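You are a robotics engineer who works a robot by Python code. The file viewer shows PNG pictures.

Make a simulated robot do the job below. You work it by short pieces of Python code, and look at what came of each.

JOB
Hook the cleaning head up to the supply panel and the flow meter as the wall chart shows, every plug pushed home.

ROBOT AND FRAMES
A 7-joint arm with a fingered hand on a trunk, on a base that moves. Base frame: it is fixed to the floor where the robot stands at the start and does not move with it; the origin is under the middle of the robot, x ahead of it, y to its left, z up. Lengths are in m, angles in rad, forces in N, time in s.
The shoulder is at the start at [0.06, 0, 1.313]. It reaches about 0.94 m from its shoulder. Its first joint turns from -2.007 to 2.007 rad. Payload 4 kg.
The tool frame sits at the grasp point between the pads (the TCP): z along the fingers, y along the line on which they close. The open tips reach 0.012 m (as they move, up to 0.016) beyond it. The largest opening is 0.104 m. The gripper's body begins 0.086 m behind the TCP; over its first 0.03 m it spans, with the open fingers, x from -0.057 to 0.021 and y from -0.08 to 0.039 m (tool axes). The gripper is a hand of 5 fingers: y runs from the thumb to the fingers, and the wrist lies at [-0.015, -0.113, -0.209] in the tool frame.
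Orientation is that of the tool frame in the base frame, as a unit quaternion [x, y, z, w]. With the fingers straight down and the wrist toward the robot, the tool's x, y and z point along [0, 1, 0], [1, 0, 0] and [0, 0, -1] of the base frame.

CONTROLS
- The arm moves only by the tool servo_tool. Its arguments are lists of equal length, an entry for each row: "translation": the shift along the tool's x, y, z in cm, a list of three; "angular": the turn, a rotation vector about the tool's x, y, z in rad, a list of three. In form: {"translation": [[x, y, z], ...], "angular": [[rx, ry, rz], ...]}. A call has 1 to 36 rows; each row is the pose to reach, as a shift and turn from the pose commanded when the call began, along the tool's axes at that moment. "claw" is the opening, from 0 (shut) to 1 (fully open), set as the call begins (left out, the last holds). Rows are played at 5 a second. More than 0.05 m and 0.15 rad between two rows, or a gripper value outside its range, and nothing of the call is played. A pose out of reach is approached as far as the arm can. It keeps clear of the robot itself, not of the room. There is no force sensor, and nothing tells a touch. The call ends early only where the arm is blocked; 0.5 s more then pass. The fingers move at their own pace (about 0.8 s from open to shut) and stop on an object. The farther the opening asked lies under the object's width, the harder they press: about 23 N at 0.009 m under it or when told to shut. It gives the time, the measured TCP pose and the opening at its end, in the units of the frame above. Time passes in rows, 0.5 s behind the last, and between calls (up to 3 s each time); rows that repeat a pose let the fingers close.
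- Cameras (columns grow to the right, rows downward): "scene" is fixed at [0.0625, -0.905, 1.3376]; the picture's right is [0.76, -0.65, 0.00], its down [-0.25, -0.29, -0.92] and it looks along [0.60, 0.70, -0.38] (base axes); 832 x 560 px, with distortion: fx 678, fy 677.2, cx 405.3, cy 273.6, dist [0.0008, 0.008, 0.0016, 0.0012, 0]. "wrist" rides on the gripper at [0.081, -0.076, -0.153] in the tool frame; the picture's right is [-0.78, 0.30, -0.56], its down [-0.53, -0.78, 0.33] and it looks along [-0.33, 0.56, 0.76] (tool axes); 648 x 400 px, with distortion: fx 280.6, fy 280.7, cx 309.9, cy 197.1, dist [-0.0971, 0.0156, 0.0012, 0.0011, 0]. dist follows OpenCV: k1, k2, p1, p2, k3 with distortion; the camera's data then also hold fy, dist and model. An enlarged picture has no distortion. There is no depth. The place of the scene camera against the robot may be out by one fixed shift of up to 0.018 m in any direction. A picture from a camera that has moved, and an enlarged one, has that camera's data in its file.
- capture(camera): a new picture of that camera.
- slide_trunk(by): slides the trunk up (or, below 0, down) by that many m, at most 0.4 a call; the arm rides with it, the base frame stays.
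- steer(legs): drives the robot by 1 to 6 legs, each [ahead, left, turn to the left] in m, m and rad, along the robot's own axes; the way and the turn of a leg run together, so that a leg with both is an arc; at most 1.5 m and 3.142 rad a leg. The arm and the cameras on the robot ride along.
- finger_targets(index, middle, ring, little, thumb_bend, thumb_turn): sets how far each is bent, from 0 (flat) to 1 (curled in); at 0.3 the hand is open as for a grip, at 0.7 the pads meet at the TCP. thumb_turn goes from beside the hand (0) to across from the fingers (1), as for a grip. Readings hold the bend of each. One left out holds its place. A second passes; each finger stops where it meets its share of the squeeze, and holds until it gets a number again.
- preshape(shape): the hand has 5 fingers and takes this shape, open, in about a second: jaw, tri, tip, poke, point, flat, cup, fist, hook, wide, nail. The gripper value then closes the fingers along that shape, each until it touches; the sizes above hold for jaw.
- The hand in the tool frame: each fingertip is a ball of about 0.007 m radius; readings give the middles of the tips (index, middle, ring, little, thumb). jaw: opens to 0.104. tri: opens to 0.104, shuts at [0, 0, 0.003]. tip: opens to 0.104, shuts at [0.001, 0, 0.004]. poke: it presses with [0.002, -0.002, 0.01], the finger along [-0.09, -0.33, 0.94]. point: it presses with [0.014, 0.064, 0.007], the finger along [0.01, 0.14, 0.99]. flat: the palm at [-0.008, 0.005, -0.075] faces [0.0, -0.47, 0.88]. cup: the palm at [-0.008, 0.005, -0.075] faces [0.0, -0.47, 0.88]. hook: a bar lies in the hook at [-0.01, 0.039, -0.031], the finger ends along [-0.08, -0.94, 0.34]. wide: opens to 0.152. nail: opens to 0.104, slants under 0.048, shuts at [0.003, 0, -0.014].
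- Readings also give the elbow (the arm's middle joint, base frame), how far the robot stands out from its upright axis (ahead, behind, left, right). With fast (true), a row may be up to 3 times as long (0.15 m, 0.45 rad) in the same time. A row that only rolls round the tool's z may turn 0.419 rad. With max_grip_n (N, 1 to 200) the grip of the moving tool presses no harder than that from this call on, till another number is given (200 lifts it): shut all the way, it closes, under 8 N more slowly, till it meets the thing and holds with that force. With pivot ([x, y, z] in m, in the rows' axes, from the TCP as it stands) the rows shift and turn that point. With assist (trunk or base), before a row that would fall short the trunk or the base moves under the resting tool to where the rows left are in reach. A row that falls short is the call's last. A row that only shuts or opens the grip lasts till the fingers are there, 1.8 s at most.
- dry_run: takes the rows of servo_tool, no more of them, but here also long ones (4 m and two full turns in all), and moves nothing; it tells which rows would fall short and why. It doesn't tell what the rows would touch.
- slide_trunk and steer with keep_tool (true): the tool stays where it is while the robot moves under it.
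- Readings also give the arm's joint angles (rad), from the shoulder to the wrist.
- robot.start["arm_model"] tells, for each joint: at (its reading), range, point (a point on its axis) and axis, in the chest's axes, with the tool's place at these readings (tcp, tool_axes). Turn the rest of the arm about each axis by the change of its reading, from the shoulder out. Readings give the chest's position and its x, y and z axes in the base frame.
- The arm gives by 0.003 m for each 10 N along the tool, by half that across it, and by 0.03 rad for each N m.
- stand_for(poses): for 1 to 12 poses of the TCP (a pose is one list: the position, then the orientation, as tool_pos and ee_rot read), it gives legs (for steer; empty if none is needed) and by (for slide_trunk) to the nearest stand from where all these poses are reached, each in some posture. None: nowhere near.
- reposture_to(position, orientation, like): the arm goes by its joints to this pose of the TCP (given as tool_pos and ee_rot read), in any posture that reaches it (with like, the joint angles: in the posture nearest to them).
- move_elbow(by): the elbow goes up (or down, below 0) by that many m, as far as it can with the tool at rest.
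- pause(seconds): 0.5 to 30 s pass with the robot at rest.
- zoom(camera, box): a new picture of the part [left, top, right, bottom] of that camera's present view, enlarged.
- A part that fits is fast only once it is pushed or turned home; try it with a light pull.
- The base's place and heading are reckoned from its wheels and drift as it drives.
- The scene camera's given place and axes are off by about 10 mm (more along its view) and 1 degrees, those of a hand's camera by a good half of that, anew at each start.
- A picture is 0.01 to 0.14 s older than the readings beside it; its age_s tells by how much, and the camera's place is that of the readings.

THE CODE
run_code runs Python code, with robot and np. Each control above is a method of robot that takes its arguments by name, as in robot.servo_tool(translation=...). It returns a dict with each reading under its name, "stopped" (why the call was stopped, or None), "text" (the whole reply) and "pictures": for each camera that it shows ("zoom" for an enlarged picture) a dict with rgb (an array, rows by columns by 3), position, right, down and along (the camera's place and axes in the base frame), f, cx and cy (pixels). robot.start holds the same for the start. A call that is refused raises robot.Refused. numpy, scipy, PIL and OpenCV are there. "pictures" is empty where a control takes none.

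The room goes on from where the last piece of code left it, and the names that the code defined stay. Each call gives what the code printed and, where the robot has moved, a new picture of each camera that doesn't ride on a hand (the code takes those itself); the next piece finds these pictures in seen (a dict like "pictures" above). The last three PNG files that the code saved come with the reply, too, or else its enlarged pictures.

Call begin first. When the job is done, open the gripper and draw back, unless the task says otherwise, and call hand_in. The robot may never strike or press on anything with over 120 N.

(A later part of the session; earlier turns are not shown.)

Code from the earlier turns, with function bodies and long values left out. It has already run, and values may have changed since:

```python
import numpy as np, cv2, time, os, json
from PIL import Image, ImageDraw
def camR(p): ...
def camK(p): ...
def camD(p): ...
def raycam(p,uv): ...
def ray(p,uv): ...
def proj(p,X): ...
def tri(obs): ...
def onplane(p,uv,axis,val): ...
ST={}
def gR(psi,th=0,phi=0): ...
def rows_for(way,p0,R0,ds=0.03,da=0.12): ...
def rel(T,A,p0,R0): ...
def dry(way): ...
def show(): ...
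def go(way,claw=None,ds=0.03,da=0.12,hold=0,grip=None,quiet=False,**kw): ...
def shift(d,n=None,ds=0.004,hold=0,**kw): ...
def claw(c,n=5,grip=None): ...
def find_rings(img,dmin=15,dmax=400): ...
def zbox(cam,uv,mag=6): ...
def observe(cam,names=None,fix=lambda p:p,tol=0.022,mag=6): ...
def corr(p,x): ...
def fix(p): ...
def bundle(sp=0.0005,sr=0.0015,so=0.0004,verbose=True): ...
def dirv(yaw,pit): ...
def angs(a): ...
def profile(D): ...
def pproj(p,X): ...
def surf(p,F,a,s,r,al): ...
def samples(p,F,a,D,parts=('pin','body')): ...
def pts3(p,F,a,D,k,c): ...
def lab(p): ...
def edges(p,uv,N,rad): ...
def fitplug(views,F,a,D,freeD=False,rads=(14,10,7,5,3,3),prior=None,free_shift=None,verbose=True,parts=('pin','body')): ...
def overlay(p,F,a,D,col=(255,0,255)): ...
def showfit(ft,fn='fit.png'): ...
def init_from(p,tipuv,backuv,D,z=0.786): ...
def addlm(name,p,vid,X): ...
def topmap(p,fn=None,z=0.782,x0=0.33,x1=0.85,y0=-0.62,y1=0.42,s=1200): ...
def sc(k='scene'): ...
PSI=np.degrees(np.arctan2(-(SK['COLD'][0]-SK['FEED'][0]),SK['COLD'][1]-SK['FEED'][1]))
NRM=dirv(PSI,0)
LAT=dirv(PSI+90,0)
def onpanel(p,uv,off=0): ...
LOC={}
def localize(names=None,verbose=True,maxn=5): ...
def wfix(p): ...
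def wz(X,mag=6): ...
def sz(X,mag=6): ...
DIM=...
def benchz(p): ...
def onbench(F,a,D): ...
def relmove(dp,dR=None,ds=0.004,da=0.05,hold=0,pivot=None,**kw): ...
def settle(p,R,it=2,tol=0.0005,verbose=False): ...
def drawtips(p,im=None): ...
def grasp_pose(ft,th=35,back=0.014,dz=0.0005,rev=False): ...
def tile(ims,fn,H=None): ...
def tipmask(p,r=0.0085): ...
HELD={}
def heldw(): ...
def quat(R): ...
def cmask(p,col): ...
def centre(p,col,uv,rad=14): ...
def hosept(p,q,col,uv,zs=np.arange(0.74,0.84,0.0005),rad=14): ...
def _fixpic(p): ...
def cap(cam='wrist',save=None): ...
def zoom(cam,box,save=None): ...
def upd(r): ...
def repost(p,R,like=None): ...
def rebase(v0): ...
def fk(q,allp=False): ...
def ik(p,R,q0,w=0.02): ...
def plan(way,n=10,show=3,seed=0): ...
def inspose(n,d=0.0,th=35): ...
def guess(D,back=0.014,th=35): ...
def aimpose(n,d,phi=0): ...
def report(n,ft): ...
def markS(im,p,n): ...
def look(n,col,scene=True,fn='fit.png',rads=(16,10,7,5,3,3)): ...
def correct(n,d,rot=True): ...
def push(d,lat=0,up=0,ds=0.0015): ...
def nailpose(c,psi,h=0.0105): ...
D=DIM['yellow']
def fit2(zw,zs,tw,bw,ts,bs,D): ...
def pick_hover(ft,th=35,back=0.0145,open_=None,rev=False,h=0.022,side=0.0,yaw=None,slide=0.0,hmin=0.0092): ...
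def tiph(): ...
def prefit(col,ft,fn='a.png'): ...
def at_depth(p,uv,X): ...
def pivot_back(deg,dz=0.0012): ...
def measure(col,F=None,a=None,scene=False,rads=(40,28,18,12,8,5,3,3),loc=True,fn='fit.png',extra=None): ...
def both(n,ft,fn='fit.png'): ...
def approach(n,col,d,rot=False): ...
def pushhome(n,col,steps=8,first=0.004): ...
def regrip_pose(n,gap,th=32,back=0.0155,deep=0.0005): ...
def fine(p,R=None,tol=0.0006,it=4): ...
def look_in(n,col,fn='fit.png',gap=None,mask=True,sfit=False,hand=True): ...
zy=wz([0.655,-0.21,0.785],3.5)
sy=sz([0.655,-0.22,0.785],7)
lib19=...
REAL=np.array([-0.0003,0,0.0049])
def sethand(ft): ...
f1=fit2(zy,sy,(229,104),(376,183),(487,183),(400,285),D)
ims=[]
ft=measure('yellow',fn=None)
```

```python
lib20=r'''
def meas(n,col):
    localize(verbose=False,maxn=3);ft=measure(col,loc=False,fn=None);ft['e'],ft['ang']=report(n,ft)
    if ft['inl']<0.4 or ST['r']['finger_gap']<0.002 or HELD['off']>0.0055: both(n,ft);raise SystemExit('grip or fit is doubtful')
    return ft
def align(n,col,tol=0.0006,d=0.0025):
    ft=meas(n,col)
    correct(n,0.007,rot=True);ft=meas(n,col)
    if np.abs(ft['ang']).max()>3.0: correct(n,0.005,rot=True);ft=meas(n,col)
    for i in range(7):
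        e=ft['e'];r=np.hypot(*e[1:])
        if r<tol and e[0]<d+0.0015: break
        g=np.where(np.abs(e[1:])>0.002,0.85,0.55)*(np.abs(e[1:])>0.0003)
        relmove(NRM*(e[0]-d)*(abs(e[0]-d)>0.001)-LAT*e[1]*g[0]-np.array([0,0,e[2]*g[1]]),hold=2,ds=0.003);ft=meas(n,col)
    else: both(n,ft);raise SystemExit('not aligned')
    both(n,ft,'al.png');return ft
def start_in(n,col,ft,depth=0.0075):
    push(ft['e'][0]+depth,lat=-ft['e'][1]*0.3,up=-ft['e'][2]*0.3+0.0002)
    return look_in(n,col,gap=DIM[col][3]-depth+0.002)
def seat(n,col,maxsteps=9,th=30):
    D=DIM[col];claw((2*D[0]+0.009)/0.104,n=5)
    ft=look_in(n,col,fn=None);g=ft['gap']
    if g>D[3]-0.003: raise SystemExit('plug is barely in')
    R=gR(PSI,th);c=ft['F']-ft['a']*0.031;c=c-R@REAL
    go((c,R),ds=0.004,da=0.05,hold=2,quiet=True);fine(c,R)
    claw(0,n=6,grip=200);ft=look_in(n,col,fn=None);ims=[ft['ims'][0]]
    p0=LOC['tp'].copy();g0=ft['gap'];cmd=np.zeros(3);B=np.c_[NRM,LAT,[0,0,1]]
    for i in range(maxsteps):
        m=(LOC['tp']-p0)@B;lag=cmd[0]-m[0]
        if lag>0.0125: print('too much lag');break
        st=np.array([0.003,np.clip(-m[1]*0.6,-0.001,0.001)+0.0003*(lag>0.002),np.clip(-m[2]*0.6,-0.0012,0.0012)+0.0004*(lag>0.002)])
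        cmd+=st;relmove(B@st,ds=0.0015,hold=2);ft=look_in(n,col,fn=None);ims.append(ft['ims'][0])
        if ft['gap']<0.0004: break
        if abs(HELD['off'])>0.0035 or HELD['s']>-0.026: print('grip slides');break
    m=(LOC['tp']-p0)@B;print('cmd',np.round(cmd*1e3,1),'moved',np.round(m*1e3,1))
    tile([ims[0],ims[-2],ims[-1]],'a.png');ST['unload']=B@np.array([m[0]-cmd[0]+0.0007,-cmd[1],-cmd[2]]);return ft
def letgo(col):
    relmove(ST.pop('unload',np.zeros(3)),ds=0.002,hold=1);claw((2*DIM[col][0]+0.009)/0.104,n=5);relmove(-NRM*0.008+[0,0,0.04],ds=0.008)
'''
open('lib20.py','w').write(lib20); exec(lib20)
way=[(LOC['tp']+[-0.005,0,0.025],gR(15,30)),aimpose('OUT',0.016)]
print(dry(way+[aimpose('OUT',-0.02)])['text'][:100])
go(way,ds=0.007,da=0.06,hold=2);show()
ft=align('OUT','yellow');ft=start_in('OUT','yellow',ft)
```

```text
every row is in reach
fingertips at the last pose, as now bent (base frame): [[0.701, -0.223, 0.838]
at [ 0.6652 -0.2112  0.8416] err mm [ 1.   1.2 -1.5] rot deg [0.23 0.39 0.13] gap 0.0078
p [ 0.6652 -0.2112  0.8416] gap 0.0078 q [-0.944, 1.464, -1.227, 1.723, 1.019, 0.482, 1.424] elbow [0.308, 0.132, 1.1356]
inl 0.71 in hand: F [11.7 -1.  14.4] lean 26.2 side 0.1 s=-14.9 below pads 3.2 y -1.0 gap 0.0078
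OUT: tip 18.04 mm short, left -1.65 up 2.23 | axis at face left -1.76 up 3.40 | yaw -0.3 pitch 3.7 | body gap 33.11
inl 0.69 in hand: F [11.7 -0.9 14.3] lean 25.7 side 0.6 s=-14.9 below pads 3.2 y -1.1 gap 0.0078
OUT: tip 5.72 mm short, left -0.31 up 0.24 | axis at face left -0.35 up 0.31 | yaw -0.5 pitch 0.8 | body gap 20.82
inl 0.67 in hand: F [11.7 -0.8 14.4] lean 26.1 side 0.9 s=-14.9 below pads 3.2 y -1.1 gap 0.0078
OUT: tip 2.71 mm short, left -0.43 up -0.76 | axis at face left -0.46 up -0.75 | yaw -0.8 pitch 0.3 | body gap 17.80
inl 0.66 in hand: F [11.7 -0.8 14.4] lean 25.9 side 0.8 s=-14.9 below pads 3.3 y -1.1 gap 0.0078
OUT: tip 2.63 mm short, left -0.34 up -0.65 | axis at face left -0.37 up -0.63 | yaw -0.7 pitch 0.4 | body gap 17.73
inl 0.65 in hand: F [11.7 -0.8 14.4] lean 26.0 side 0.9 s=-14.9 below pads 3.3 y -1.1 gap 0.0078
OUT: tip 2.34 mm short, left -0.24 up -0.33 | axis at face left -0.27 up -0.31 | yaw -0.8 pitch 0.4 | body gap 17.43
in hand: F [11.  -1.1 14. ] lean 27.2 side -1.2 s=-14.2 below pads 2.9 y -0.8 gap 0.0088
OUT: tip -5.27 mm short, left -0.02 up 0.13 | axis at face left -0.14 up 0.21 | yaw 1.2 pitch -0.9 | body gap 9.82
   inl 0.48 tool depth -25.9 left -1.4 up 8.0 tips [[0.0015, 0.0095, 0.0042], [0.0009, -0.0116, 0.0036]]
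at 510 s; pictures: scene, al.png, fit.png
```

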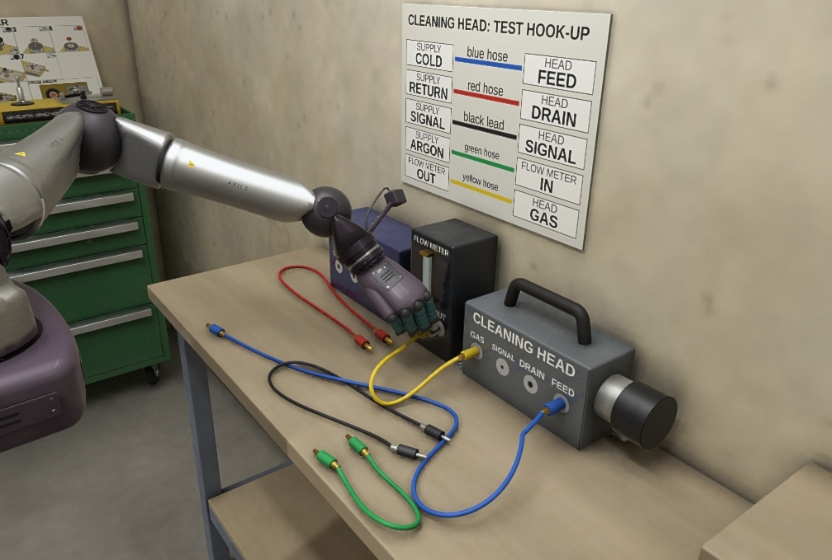

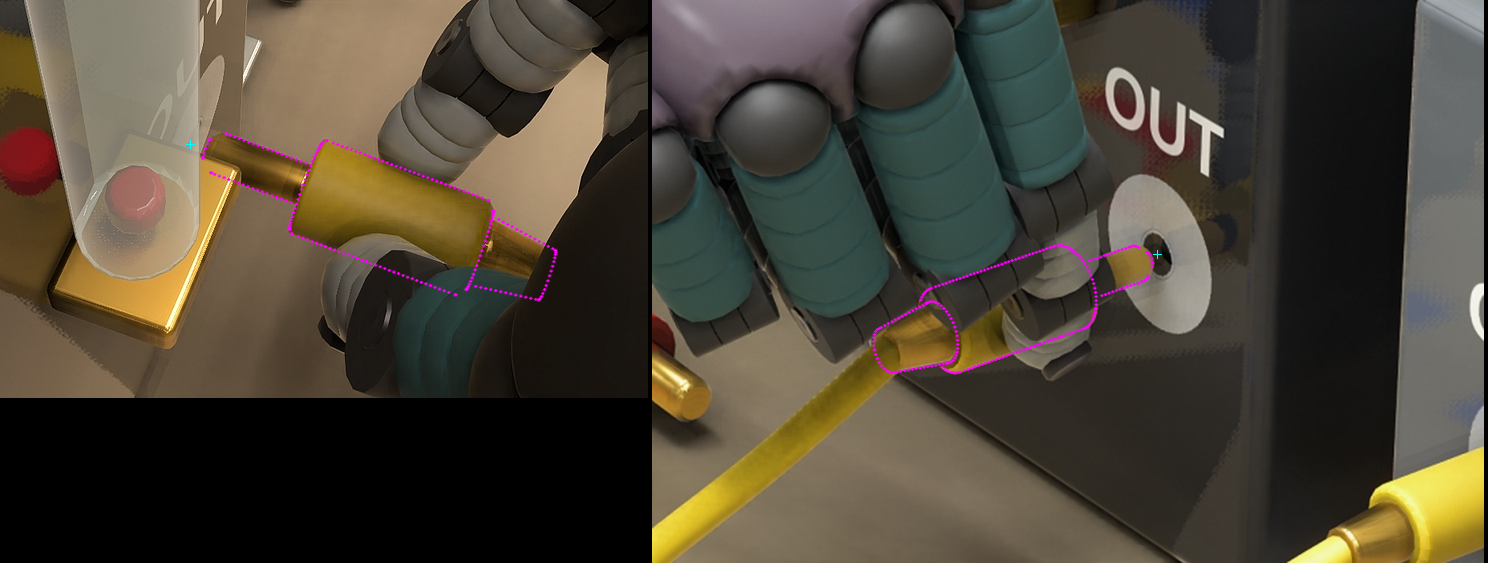

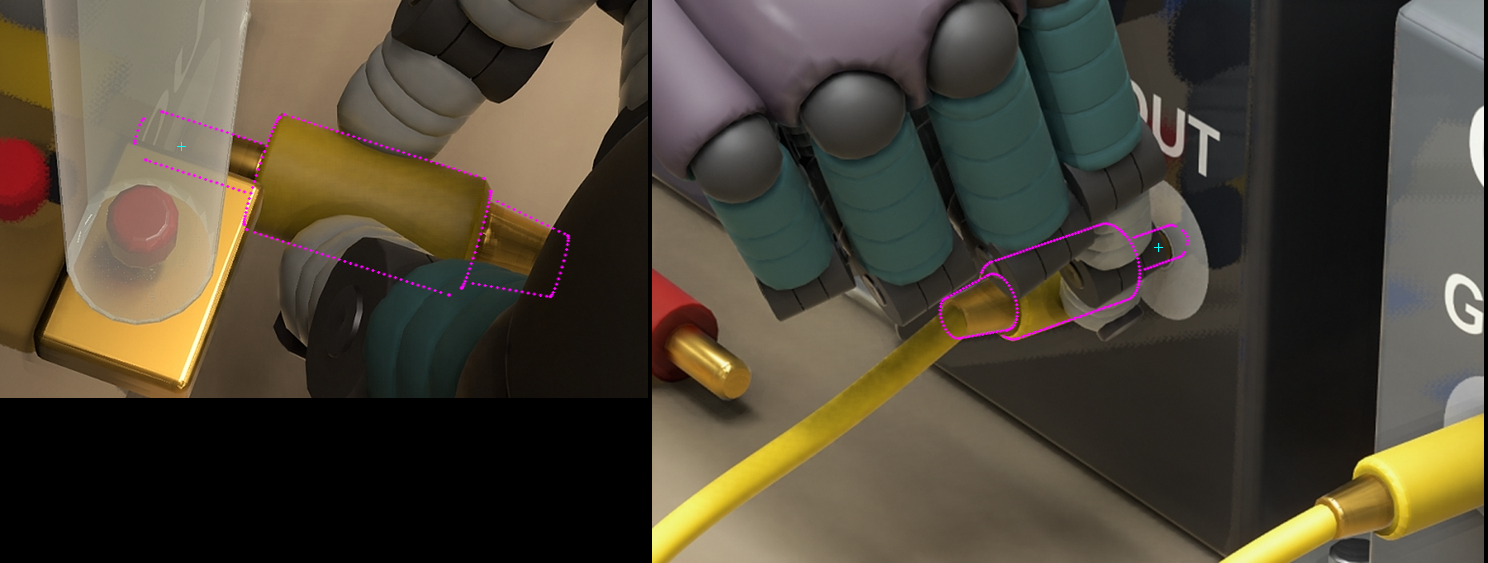

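```python
push(0.003,up=0.0002);ft=look_in('OUT','yellow',gap=0.008,fn=None)
relmove(-NRM*0.002,hold=1)
ft=seat('OUT','yellow',th=32)
```

```text
in hand: F [11.4 -0.8 14.1] lean 26.5 side 0.1 s=-14.6 below pads 3.0 y -0.8 gap 0.0088
OUT: tip -8.51 mm short, left -0.06 up 0.04 | axis at face left -0.05 up 0.05 | yaw -0.1 pitch -0.1 | body gap 6.59
   inl 0.30 tool depth -23.1 left -0.9 up 7.6 tips [[0.0015, 0.0095, 0.0042], [0.0023, -0.0117, 0.003]]
gap 0.025 tips [[0.0002, 0.0199, 0.0034], [-0.0085, -0.0046, -0.0463], [-0.0002, -0.0197, 0.0032]] p [ 0.6915 -0.2124  0.8415]
in hand: F [11.1 -1.2 14.4] lean 25.9 side 0.7 s=-14.4 below pads 3.6 y -1.4 gap 0.025
OUT: tip -8.72 mm short, left -0.06 up 0.07 | axis at face left 0.03 up -0.01 | yaw -0.6 pitch 0.6 | body gap 6.38
   inl 0.73 tool depth -22.7 left -1.1 up 7.9 tips [[0.0002, 0.0199, 0.0034], [-0.0002, -0.0197, 0.0032]]
fine err [ 0.2 -0.1 -0.2]
gap 0.0032 tips [[0.0028, 0.0078, 0.0034], [-0.0089, -0.0012, -0.0591], [-0.0001, -0.0092, 0.003]] p [ 0.6747 -0.2093  0.8369]
in hand: F [27.1 -0.3 22. ] lean 30.2 side 1.4 s=-32.3 below pads 1.0 y -1.1 gap 0.0032
OUT: tip -9.24 mm short, left 0.12 up 0.40 | axis at face left 0.33 up 0.11 | yaw -1.3 pitch 1.9 | body gap 5.85
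   inl 0.82 tool depth -40.5 left 0.1 up 4.2 tips [[0.0028, 0.0078, 0.0034], [-0.0001, -0.0092, 0.003]]
in hand: F [26.2 -0.7 21.9] lean 29.9 side 0.9 s=-31.4 below pads 1.6 y -1.2 gap 0.0014
OUT: tip -9.31 mm short, left 0.10 up 0.46 | axis at face left 0.24 up 0.12 | yaw -0.9 pitch 2.1 | body gap 5.78
   inl 0.83 tool depth -39.6 left -0.4 up 4.7 tips [[0.0009, 0.0067, 0.004], [-0.0001, -0.0092, 0.003]]
in hand: F [25.7 -1.1 21.5] lean 29.3 side 0.1 s=-30.8 below pads 1.7 y -1.2 gap 0.0013
OUT: tip -9.42 mm short, left 0.16 up 0.51 | axis at face left 0.20 up 0.09 | yaw -0.3 pitch 2.6 | body gap 5.66
   inl 0.81 tool depth -38.8 left -0.8 up 4.5 tips [[0.0009, 0.0067, 0.004], [-0.0004, -0.0096, 0.003]]
in hand: F [25.4 -1.  21.2] lean 29.2 side 0.2 s=-30.4 below pads 1.7 y -1.1 gap 0.0013
OUT: tip -9.59 mm short, left 0.13 up 0.54 | axis at face left 0.21 up 0.13 | yaw -0.5 pitch 2.5 | body gap 5.50
   inl 0.77 tool depth -38.3 left -0.6 up 4.7 tips [[0.0009, 0.0067, 0.004], [-0.0004, -0.0096, 0.003]]
in hand: F [25.  -0.8 21.7] lean 29.9 side 0.3 s=-30.3 below pads 1.9 y -1.0 gap 0.0013
OUT: tip -11.43 mm short, left 0.07 up 0.31 | axis at face left 0.21 up 0.00 | yaw -0.7 pitch 1.5 | body gap 3.66
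   inl 0.72 tool depth -36.3 left -0.3 up 5.4 tips [[0.0009, 0.0067, 0.004], [-0.0022, -0.0096, 0.003]]
in hand: F [25.2 -0.5 21.8] lean 29.4 side 0.5 s=-30.5 below pads 2.2 y -0.8 gap 0.0012
OUT: tip -15.10 mm short, left -0.01 up 0.67 | axis at face left 0.23 up 0.06 | yaw -0.9 pitch 2.3 | body gap -0.02
   inl 0.69 tool depth -32.9 left -0.0 up 5.3 tips [[0.0009, 0.0067, 0.004], [-0.0022, -0.0096, 0.003]]
cmd [15.   2.7  0. ] moved [ 7.6 -0.1  1.2]
at 525 s; pictures: scene, a.png
```

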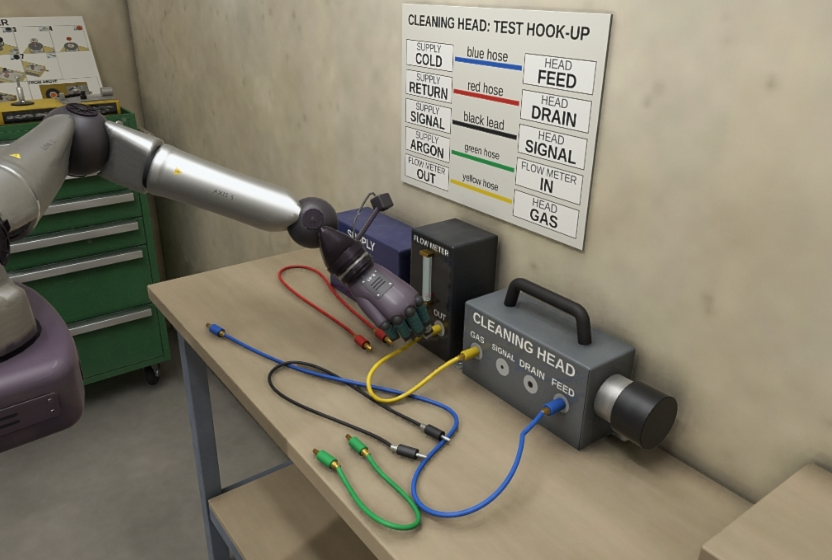

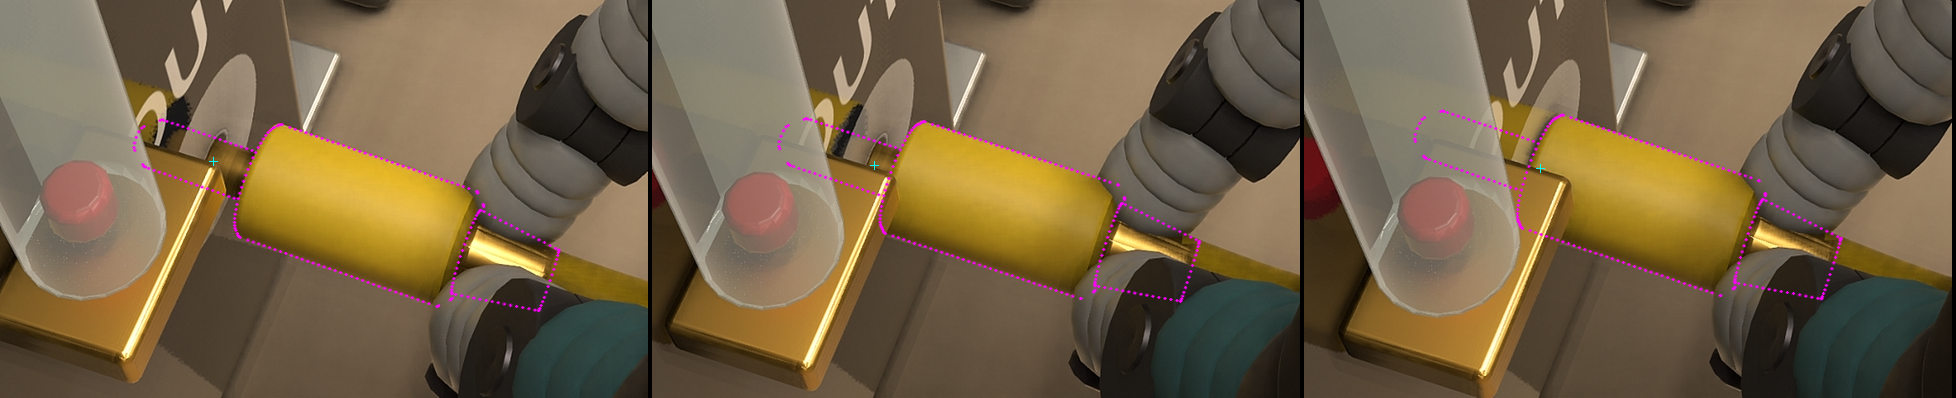

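```python
letgo('yellow')
go(((0.61,-0.14,0.90),gR(35,28)),hold=2);upd(robot.move_elbow(by=0.25));show()
ft=look_in('OUT','yellow',gap=0,mask=False,hand=False,sfit=True,fn='g.png')
Qs=plan([((0.66,0.20,0.90),gR(60,0)),((0.70,0.26,0.785),gR(30,0)),((0.55,0.33,0.85),gR(60,0))],n=6)
topmap(cap('scene'),'map.png');
```

```text
gap 0.0239 tips [[0.0002, 0.0201, 0.004], [-0.0084, -0.0035, -0.0479], [0.0002, -0.0202, 0.0026]] p [ 0.6824 -0.2092  0.8375]
at [ 0.6113 -0.1391  0.9018] err mm [-1.3 -0.9 -1.8] rot deg [ 0.1   0.07 -0.1 ] gap 0.0239
NOTE: out of reach, approached as far as the arm can: row 1
p [ 0.6114 -0.1392  0.9017] gap 0.0239 q [-0.419, 0.618, -0.361, 2.108, 0.724, -0.309, 0.546] elbow [0.2928, -0.0654, 1.3884]
OUT: tip -15.44 mm short, left -0.17 up 0.25 | axis at face left 0.01 up -0.25 | yaw -0.7 pitch 1.9 | body gap -0.35
   inl 0.94 tool depth -108.3 left 64.6 up 68.3 tips [[0.0002, 0.0201, 0.004], [0.0002, -0.0202, 0.0026]]
at 533 s; pictures: scene, g.png, map.png
```

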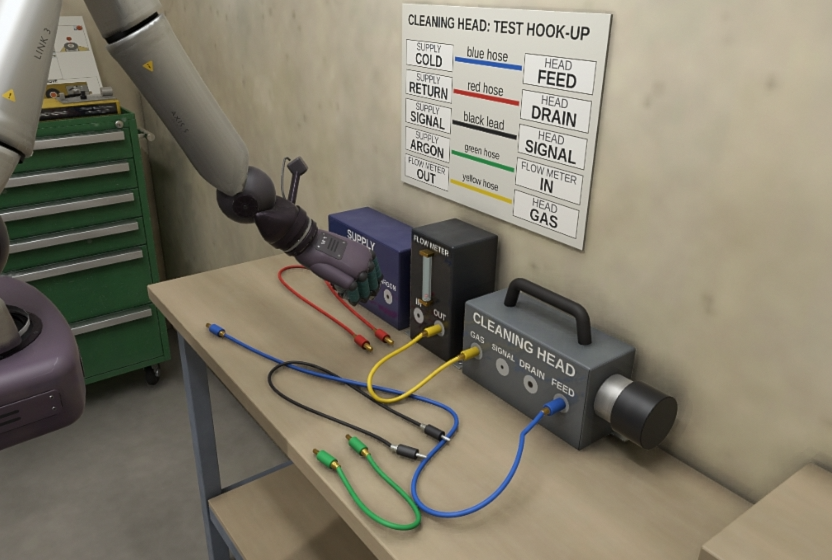

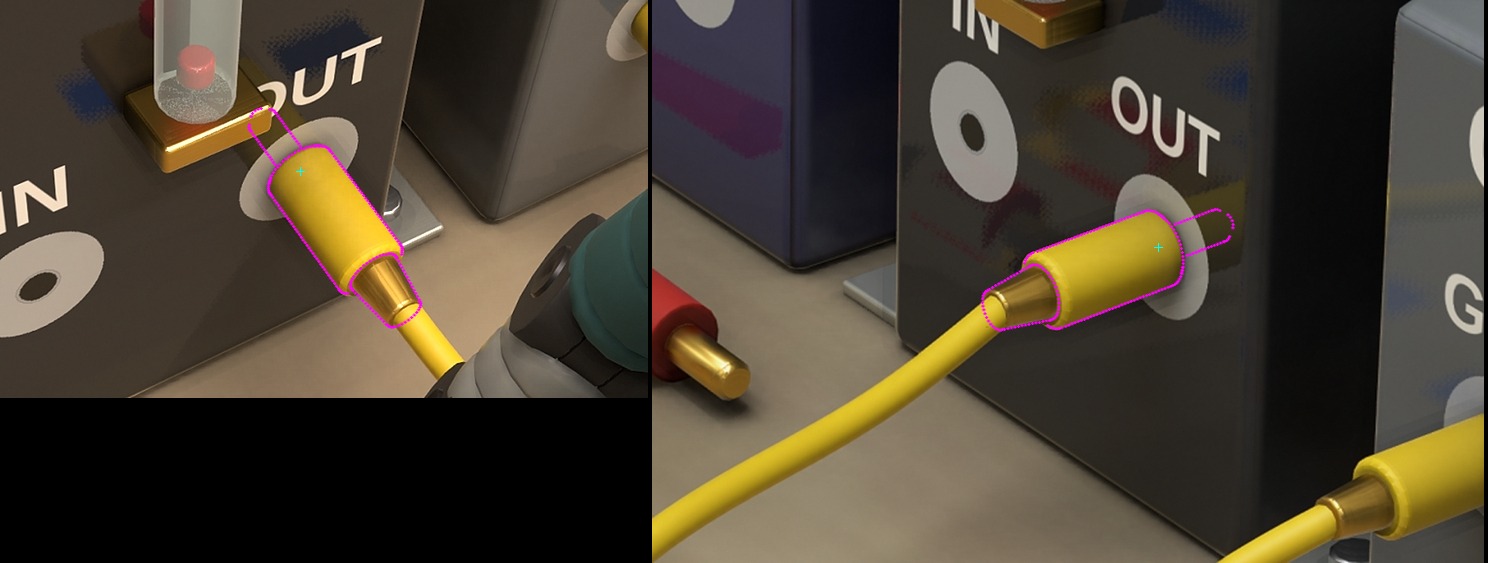

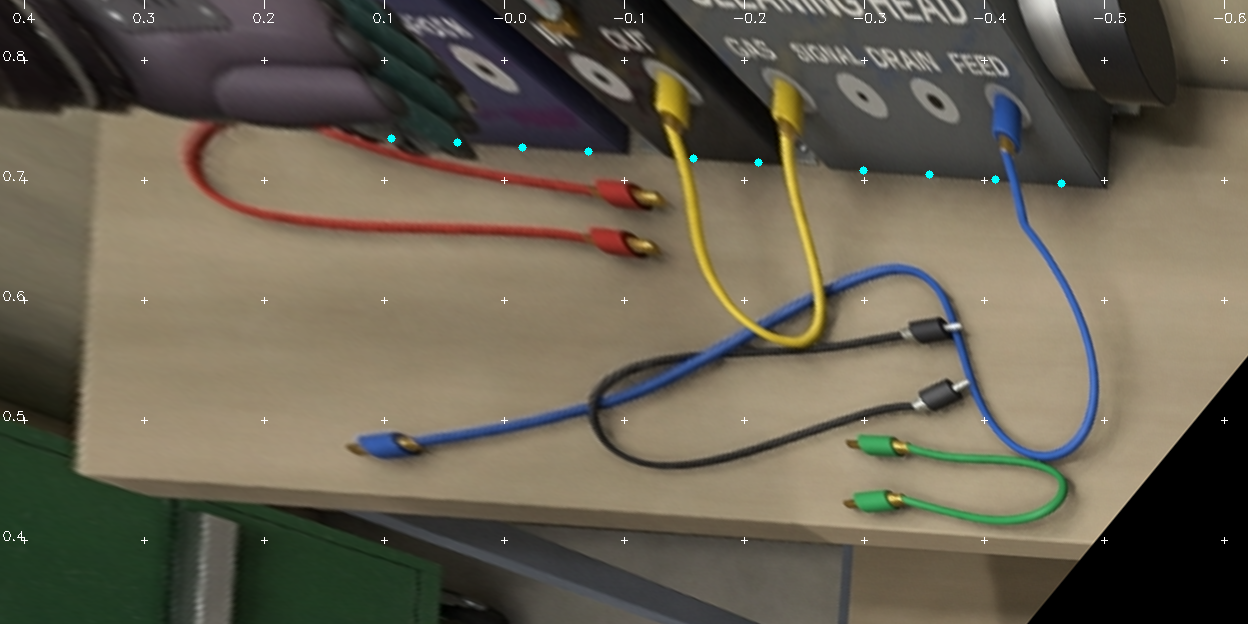

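```python
Qs=plan([((0.66,0.19,0.88),gR(70,0)),((0.685,0.245,0.78),gR(60,0)),((0.50,0.36,0.82),gR(70,0))],n=6)
go(((0.58,-0.05,0.98),gR(55,15)))
r=repost((0.62,0.16,0.97),gR(70,0),like=Qs[0][0]);show()
upd(robot.preshape(shape='nail'))
go(((0.67,0.19,0.87),gR(75,0)),claw=0.17,hold=2);show()
w=localize();zr=wz([0.70,0.23,0.785],2.5);sr=sz([0.70,0.22,0.785],7);tile([w['rgb'],zr['rgb'],sr['rgb']],'a.png')
```

```text
score 0.60 margin 0.73 [-0.76  0.97 -0.11  1.25 -0.73  0.72  1.57] -> [-1.09  1.16 -0.    1.06 -0.79  0.99  1.91] elbow [0.32 0.05 1.3 ] [0.26 0.14 1.24]
score 0.59 margin 0.73 [-0.58  0.98  0.18  1.25 -1.03  0.83  1.7 ] -> [-1.05  1.16  0.07  1.06 -0.87  1.02  1.94] elbow [0.35 0.01 1.3 ] [0.27 0.13 1.24]
score 0.56 margin 0.69 [-0.53  0.99  0.28  1.25  2.03 -0.87 -1.41] -> [-0.98  1.17  0.23  1.06  2.13 -1.07 -1.15] elbow [0.36 0.   1.29] [0.29 0.12 1.24]
at [ 0.5785 -0.0503  0.9804] err mm [ 1.5  0.3 -0.4] rot deg [ 0.01 -0.5   0.23] gap 0.0239
p [0.6204 0.1599 0.9695] gap 0.0239 q [-0.899, 0.717, -0.305, 1.449, -0.539, 0.731, 1.41] elbow [0.2474, 0.0351, 1.3671]
at [0.6685 0.193  0.8678] err mm [ 1.5 -3.   2.2] rot deg [ 0.04  0.32 -0.19] gap 0.0182
p [0.6685 0.193  0.8678] gap 0.0182 q [-0.841, 1.007, -0.288, 1.253, -0.541, 0.585, 1.398] elbow [0.3025, 0.0769, 1.2895]
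loc [] d [0. 0. 0. 0. 0. 0.] sd [0.55 0.55 0.55] cost 0.0 tool [0.6686 0.1919 0.8682] vs reading [ 0.1 -1.   0.4]
at 540 s; pictures: scene, a.png
```

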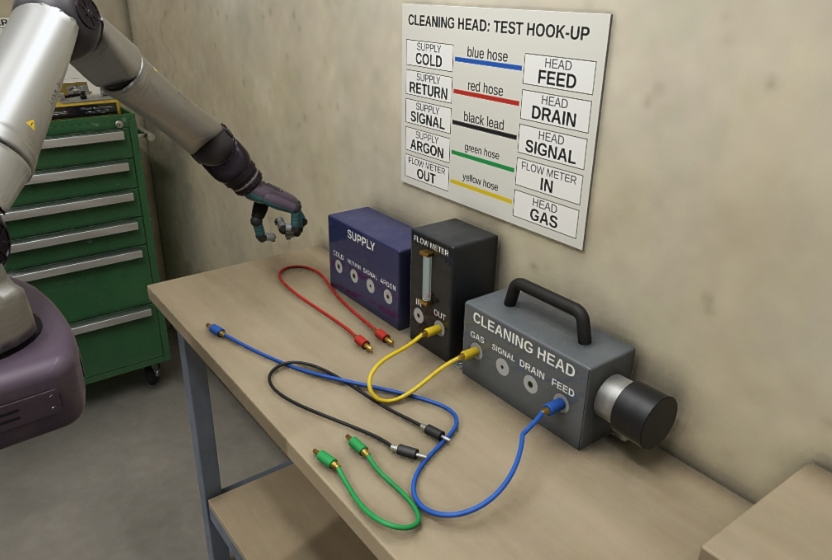

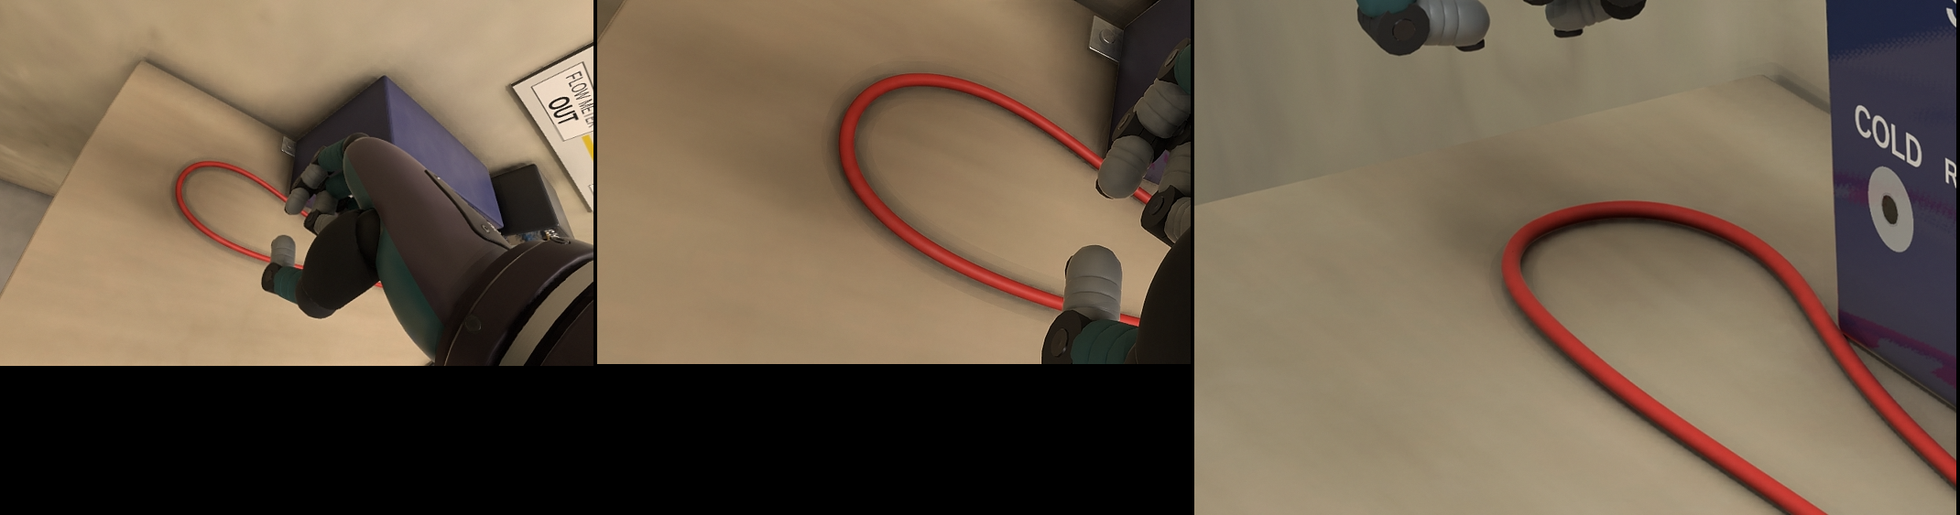

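```python
lib21=r'''
def hose_flat(p,col,uv,h=0.003,rad=20):
    c,t=centre(p,col,uv,rad);X=onplane(p,c,2,0.78);z=benchz(X)+h;X=onplane(p,c,2,z);d=onplane(p,c+t*10,2,z)-onplane(p,c-t*10,2,z)
    return X,np.degrees(np.arctan2(d[1],d[0]))%180
def nailpose(c,psi,h=0.0105):
    R=gR(psi,0);t=np.array(ST['r']['fingertips']);m=(t[0]+t[4])/2
    return np.array([c[0],c[1],benchz(c)+h])-R@m,R
def nail_down(c,psi,h=0.0078):
    p,R=nailpose(c,psi,h)
    go((p+[0,0,0.03],R),ds=0.015,hold=2,quiet=True);localize(verbose=False,maxn=3);relmove(p+[0,0,0.012]-LOC['tp'],R@LOC['tR'].T,hold=2)
    localize(verbose=False,maxn=3);relmove(p-LOC['tp'],ds=0.003,hold=2);localize(verbose=False,maxn=3);print('tip heights',tiph(),'err',np.round((p-LOC['tp'])*1e3,1))
    return p,R
'''
open('lib21.py','w').write(lib21); exec(lib21)
for uv in [(345,258),(305,220),(280,180),(272,145),(290,105),(340,86)]: print(uv,hose_flat(zr,'red',uv))
X,psi=hose_flat(zr,'red',(288,195));print(X,psi)
print(dry([nailpose(X,psi)])['text'][:60])
p,R=nail_down(X,psi);a=wz(LOC['tp']+[0,0,0.012],4)
claw(0,n=7,grip=5);b=wz(LOC['tp']+[0,0,0.012],4)
relmove([0,0,0.024],ds=0.008,hold=2);localize(verbose=False);print(ST['r']['finger_gap'])
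c=sz(LOC['tp']+[0.0,0,0.0],8);tile([a['rgb'],b['rgb'],c['rgb']],'a.png')
```

```text
(345, 258) (array([0.6771, 0.2224, 0.7823]), np.float64(67.66539195146105))
(305, 220) (array([0.6869, 0.2404, 0.7823]), np.float64(54.754577791032105))
(280, 180) (array([0.6997, 0.253 , 0.7823]), np.float64(31.3113003345926))
(272, 145) (array([0.7128, 0.2574, 0.7824]), np.float64(6.711424648930745))
(290, 105) (array([0.7291, 0.2547, 0.7823]), np.float64(154.7615254183319))
(340, 86) (array([0.7445, 0.2395, 0.7823]), np.float64(117.6652015883942))
[0.6946 0.2492 0.7823] 41.42346343993003
every row is in reach
fingertips at the last pose, as now be
at [0.6937 0.2444 0.8058] err mm [-0.9  2.8 -3.6] rot deg [ 0.08 -0.21  0.11] gap 0.0181
tip heights [8.6 9.1] err [ 0.1 -0.3 -1.1]
gap 0.0002 tips [[0.0058, 0.003, -0.014], [-0.0085, -0.0029, -0.0559], [0.003, -0.0129, -0.015]] p [0.6915 0.2503 0.7729]
0.0001
at 550 s; pictures: scene, a.png
```

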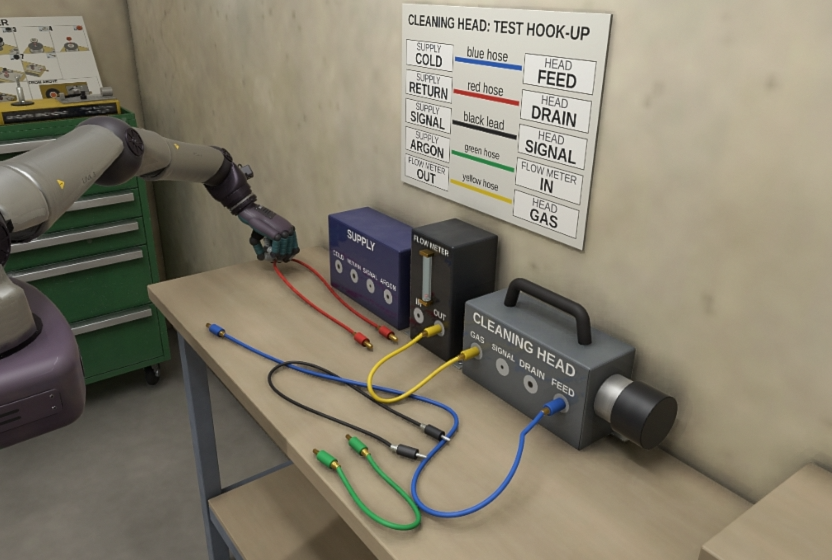

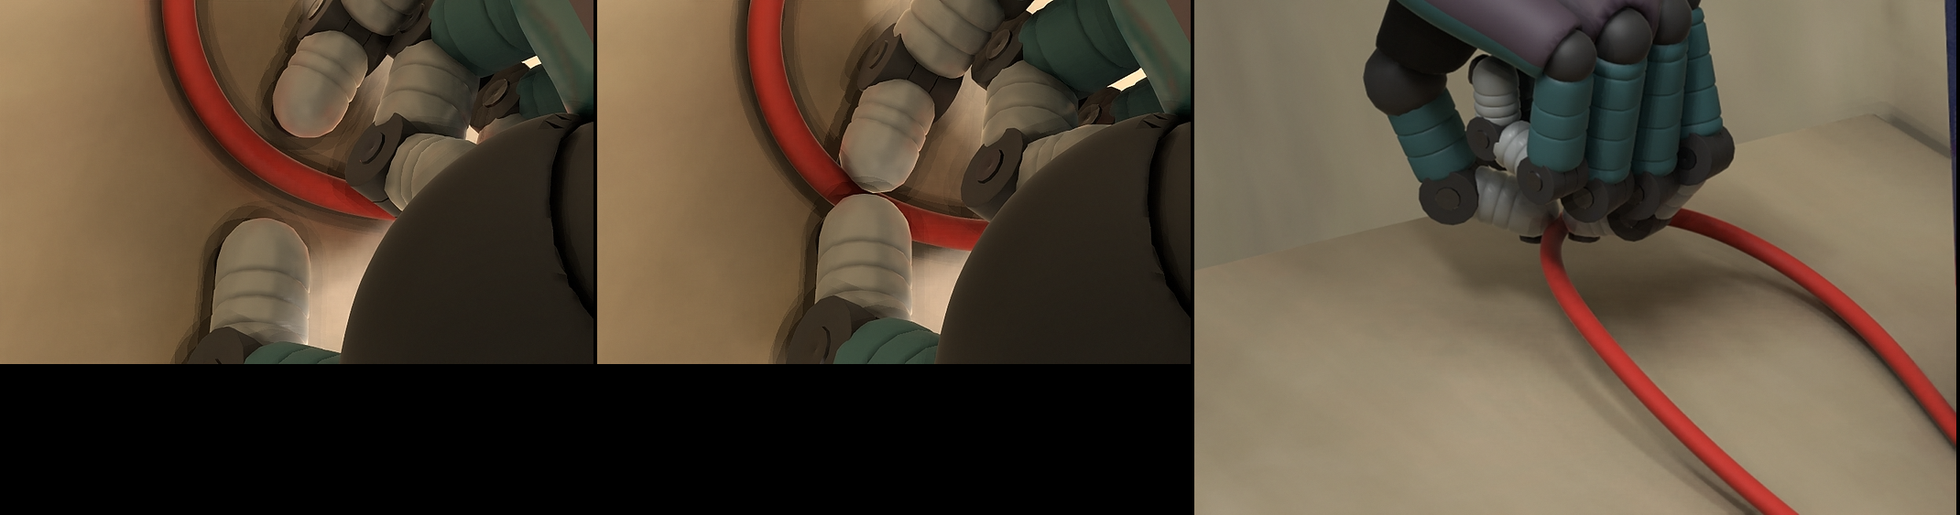

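```python
way=[((0.62,0.31,0.80),gR(55,0)),((0.52,0.36,0.80),gR(72,0)),((0.47,0.40,0.80),gR(80,0))]
print(dry(way)['text'][:60])
go(way[:2],ds=0.01,da=0.05,hold=2);show()
topmap(cap('scene'),'map.png');
```

```text
every row is in reach
fingertips at the last pose, as now be
at [0.5194 0.3574 0.8003] err mm [ 0.6  2.6 -0.3] rot deg [ 0.37  0.27 -0.16] gap 0.0001
p [0.5194 0.3574 0.8003] gap 0.0001 q [-1.203, 1.23, -0.29, 1.025, -0.497, 0.862, 1.745] elbow [0.2264, 0.1604, 1.2209]
at 555 s; pictures: scene, map.png
```

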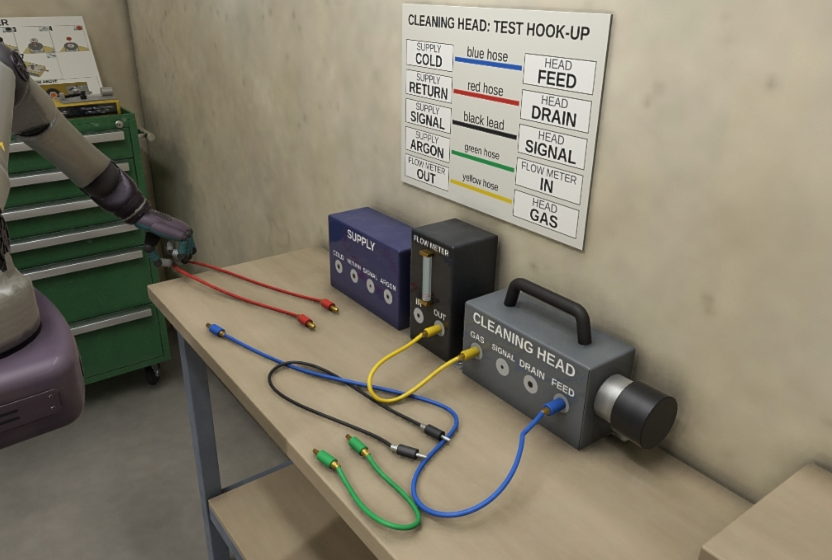

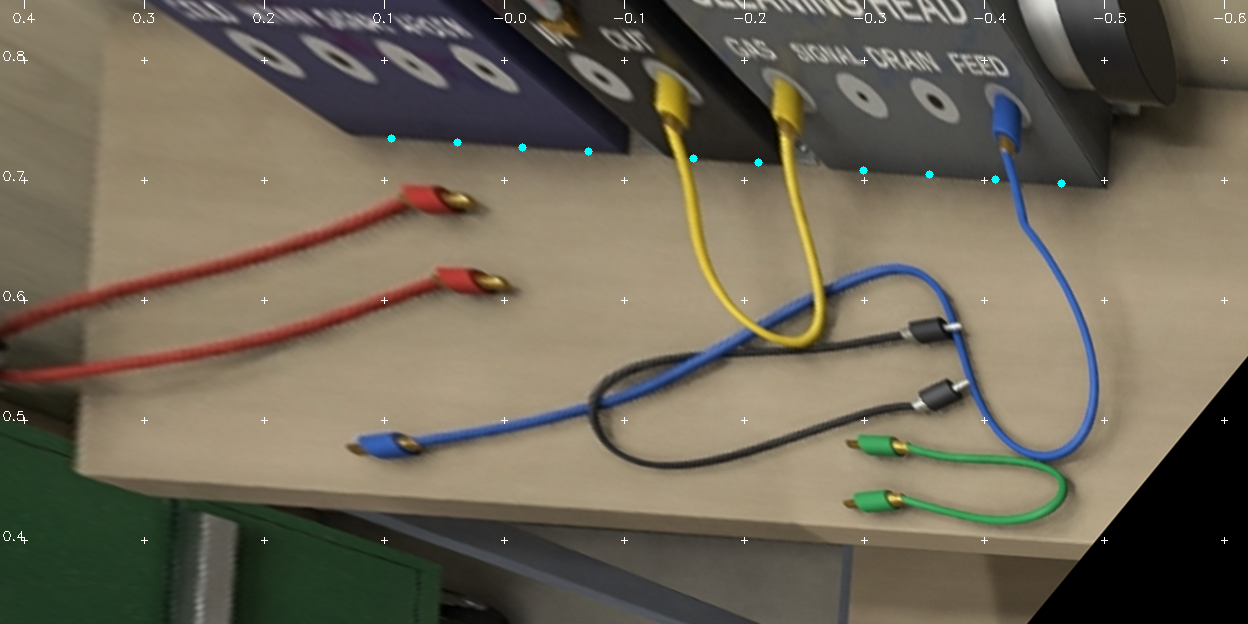

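```python
go(((0.455,0.385,0.80),gR(80,0)),ds=0.008,da=0.05,hold=2)
m1=topmap(cap('scene'))
go(((0.455,0.385,0.776),gR(80,0)),ds=0.006,hold=2)
claw(0.2,n=5);relmove([0,0,0.06],ds=0.01,hold=1)
topmap(cap('scene'),'map.png');cap('wrist','w.png');
```

```text
at [0.4562 0.384  0.7995] err mm [-1.2  1.   0.5] rot deg [-0.    0.   -0.08] gap 0.0001
at [0.4554 0.388  0.7755] err mm [-0.4 -3.   0.5] rot deg [ 0.07 -0.09 -0.08] gap 0.0001
gap 0.0216 tips [[0.0031, 0.0185, -0.014], [-0.0077, -0.0044, -0.048], [0.0026, -0.0182, -0.0142]] p [0.4552 0.388  0.7754]
at 562 s; pictures: scene, map.png, w.png
```

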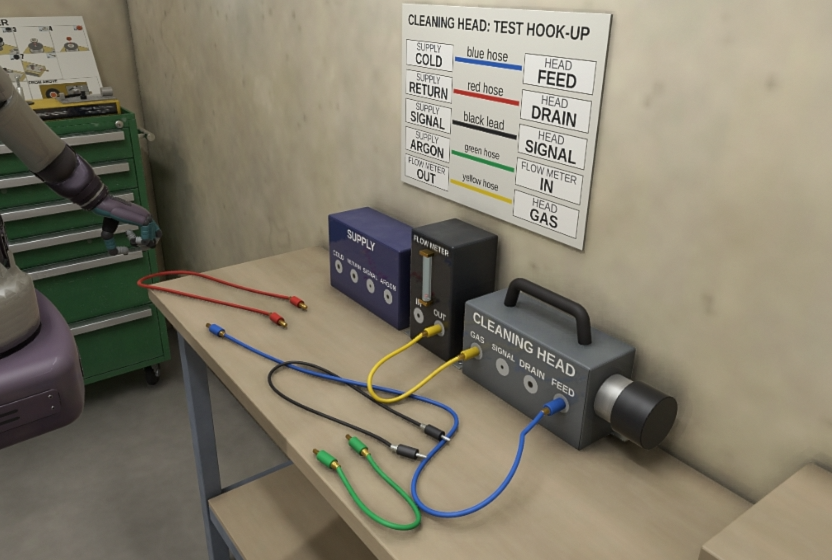

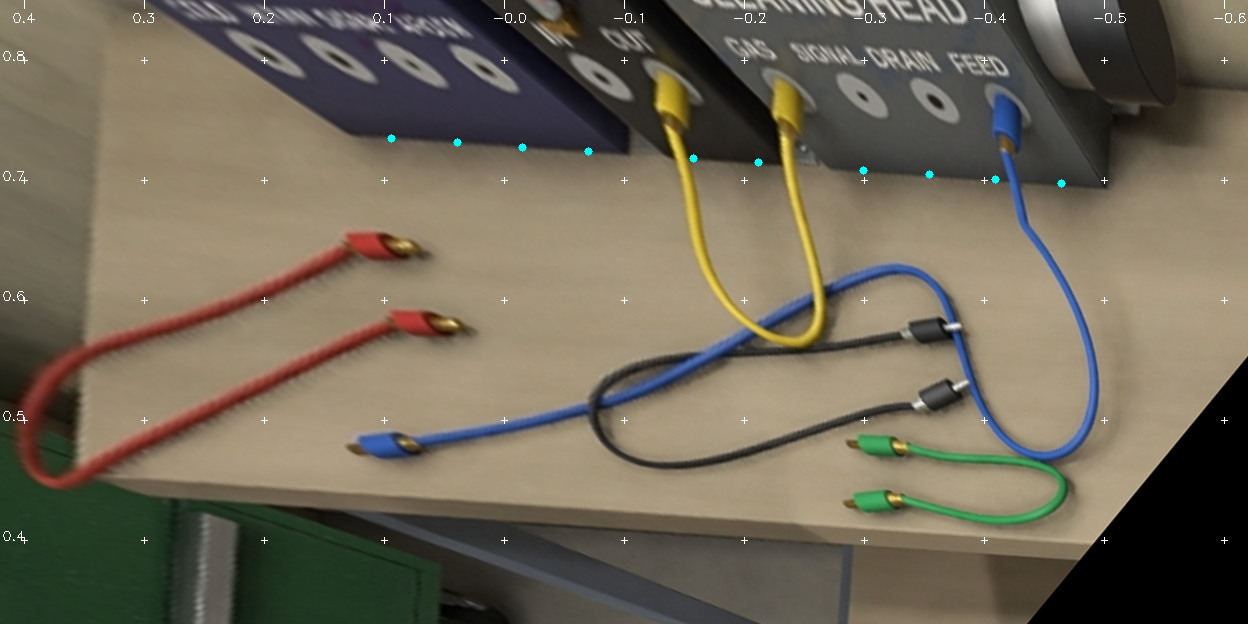

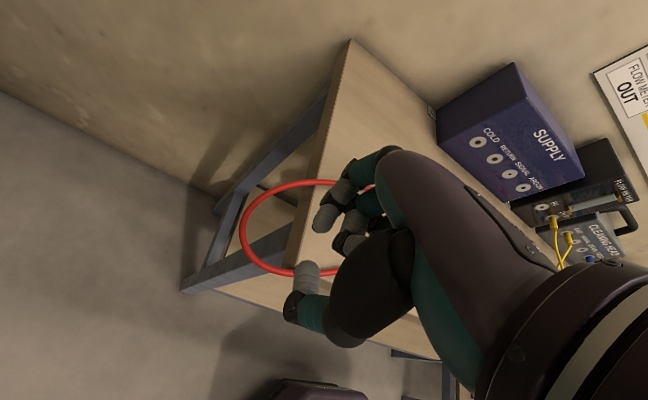

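```python
Qs=plan([((0.45,-0.47,0.88),gR(175,0)),((0.44,-0.468,0.78),gR(180,0)),((0.48,-0.33,0.98),gR(170,0)),((0.65,-0.10,0.96),gR(86,0)),((0.51,-0.10,0.8),gR(86,0))],n=8)
go([((0.46,0.30,0.95),gR(85,0)),((0.52,0.0,1.0),gR(95,0))],claw=0.17)
upd(robot.move_elbow(by=0.2));show()
r=repost((0.48,-0.40,0.99),gR(160,0),like=Qs[0][0]);show()
go(((0.45,-0.50,0.85),gR(178,0)),claw=0.17,hold=2);show()
w=localize();zg=wz([0.44,-0.45,0.782],3);tile([w['rgb'],zg['rgb']],'a.png')
```

```text
score -0.17 margin 0.41 [ 0.58  1.03 -0.56  1.29 -2.32 -1.59  0.34] -> [-1.03  1.18 -0.97  2.25 -0.63 -0.73  1.44] elbow [ 0.36 -0.31  1.28] [0.28 0.13 1.24]
score -0.17 margin 0.41 [ 0.58  1.03 -0.56  1.29 -2.31 -1.59  0.34] -> [-1.03  1.18 -0.97  2.25 -0.63 -0.73  1.44] elbow [ 0.36 -0.31  1.28] [0.28 0.13 1.24]
score -0.17 margin 0.41 [ 0.59  1.03 -0.55  1.29 -2.32 -1.58  0.34] -> [-1.02  1.17 -0.95  2.25 -0.62 -0.72  1.42] elbow [ 0.36 -0.31  1.28] [0.28 0.13 1.24]
at [0.5192 0.0006 0.9982] err mm [ 0.8 -0.6  1.8] rot deg [-0.34  0.31 -0.09] gap 0.0177
NOTE: out of reach, approached as far as the arm can: row 1
p [0.5191 0.0007 0.9982] gap 0.0177 q [-0.665, 0.197, -0.297, 2.136, -0.565, 0.223, 0.82] elbow [0.1612, -0.1065, 1.4469]
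p [ 0.4801 -0.398   0.9897] gap 0.0177 q [0.337, 0.737, -0.71, 1.511, -2.194, -1.59, 0.653] elbow [0.3292, -0.2243, 1.3615]
at [ 0.4499 -0.5047  0.8512] err mm [ 0.1  4.7 -1.2] rot deg [-0.12  0.   -0.15] gap 0.0177
p [ 0.4499 -0.5047  0.8512] gap 0.0177 q [0.6, 1.161, -0.63, 1.152, -2.265, -1.648, 0.276] elbow [0.3692, -0.3288, 1.2408]
loc ['IN', 'ARGON', 'SSIG', 'COLD', 'RET'] d [ 0.02 -0.    0.69  1.57 -0.37 -0.4 ] sd [0.4  0.4  0.32] cost 7.4 tool [ 0.4495 -0.5038  0.8518] vs reading [-0.4  0.8  0.6]
at 572 s; pictures: scene, a.png
```

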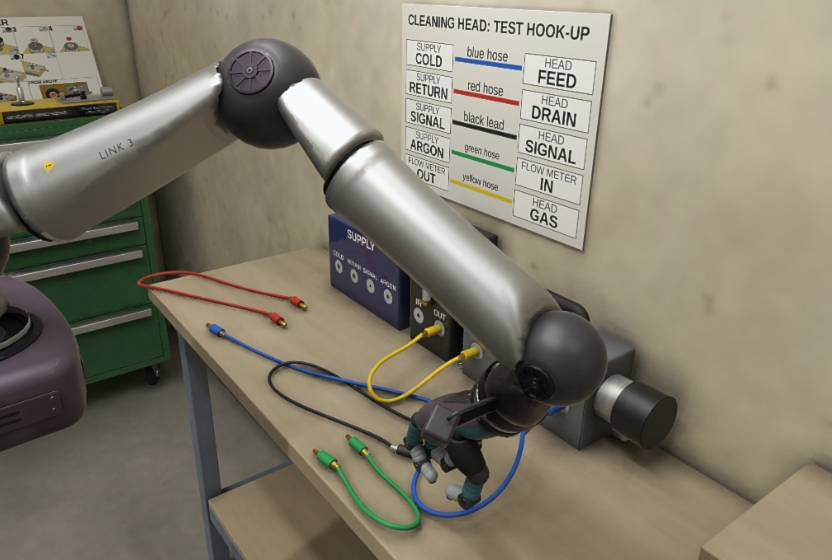

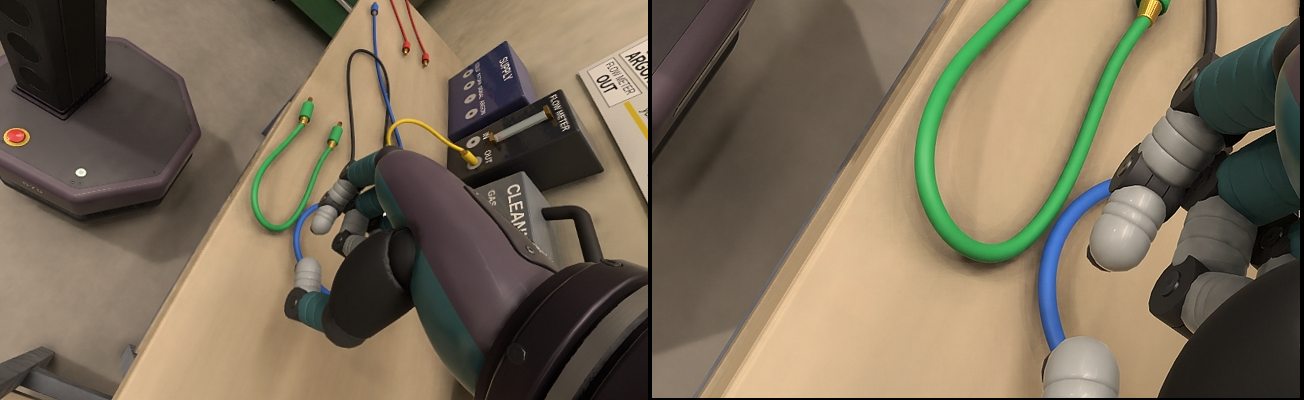

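```python
sg_=sz([0.44,-0.44,0.782],6);pts=[]
for uv in [(290,85),(272,150),(280,200),(300,235),(318,249),(340,252),(365,240),(395,210),(425,150)]:
    X=hosept(zg,sg_,'green',uv,zs=np.arange(0.775,0.805,0.0003),rad=16);pts.append(X);print(uv,X,round((X[2]-benchz(X))*1e3,1))
Image.fromarray(sg_['rgb']).save('a.png')
```

```text
(290, 85) [ 0.4111 -0.4263  0.7909] 12.9
(272, 150) [ 0.4137 -0.4519  0.793 ] 15.1
(280, 200) [ 0.4223 -0.4648  0.7915] 13.6
(300, 235) [ 0.4335 -0.4696  0.7882] 10.3
(318, 249) [ 0.4408 -0.4693  0.7858] 7.9
(340, 252) [ 0.4497 -0.4653  0.7822] 4.3
(365, 240) [ 0.4567 -0.4584  0.7834] 5.5
(395, 210) [ 0.4639 -0.4411  0.7816] 3.6
(425, 150) [ 0.468  -0.4118  0.781 ] 3.0
at 572 s; pictures: a.png
```

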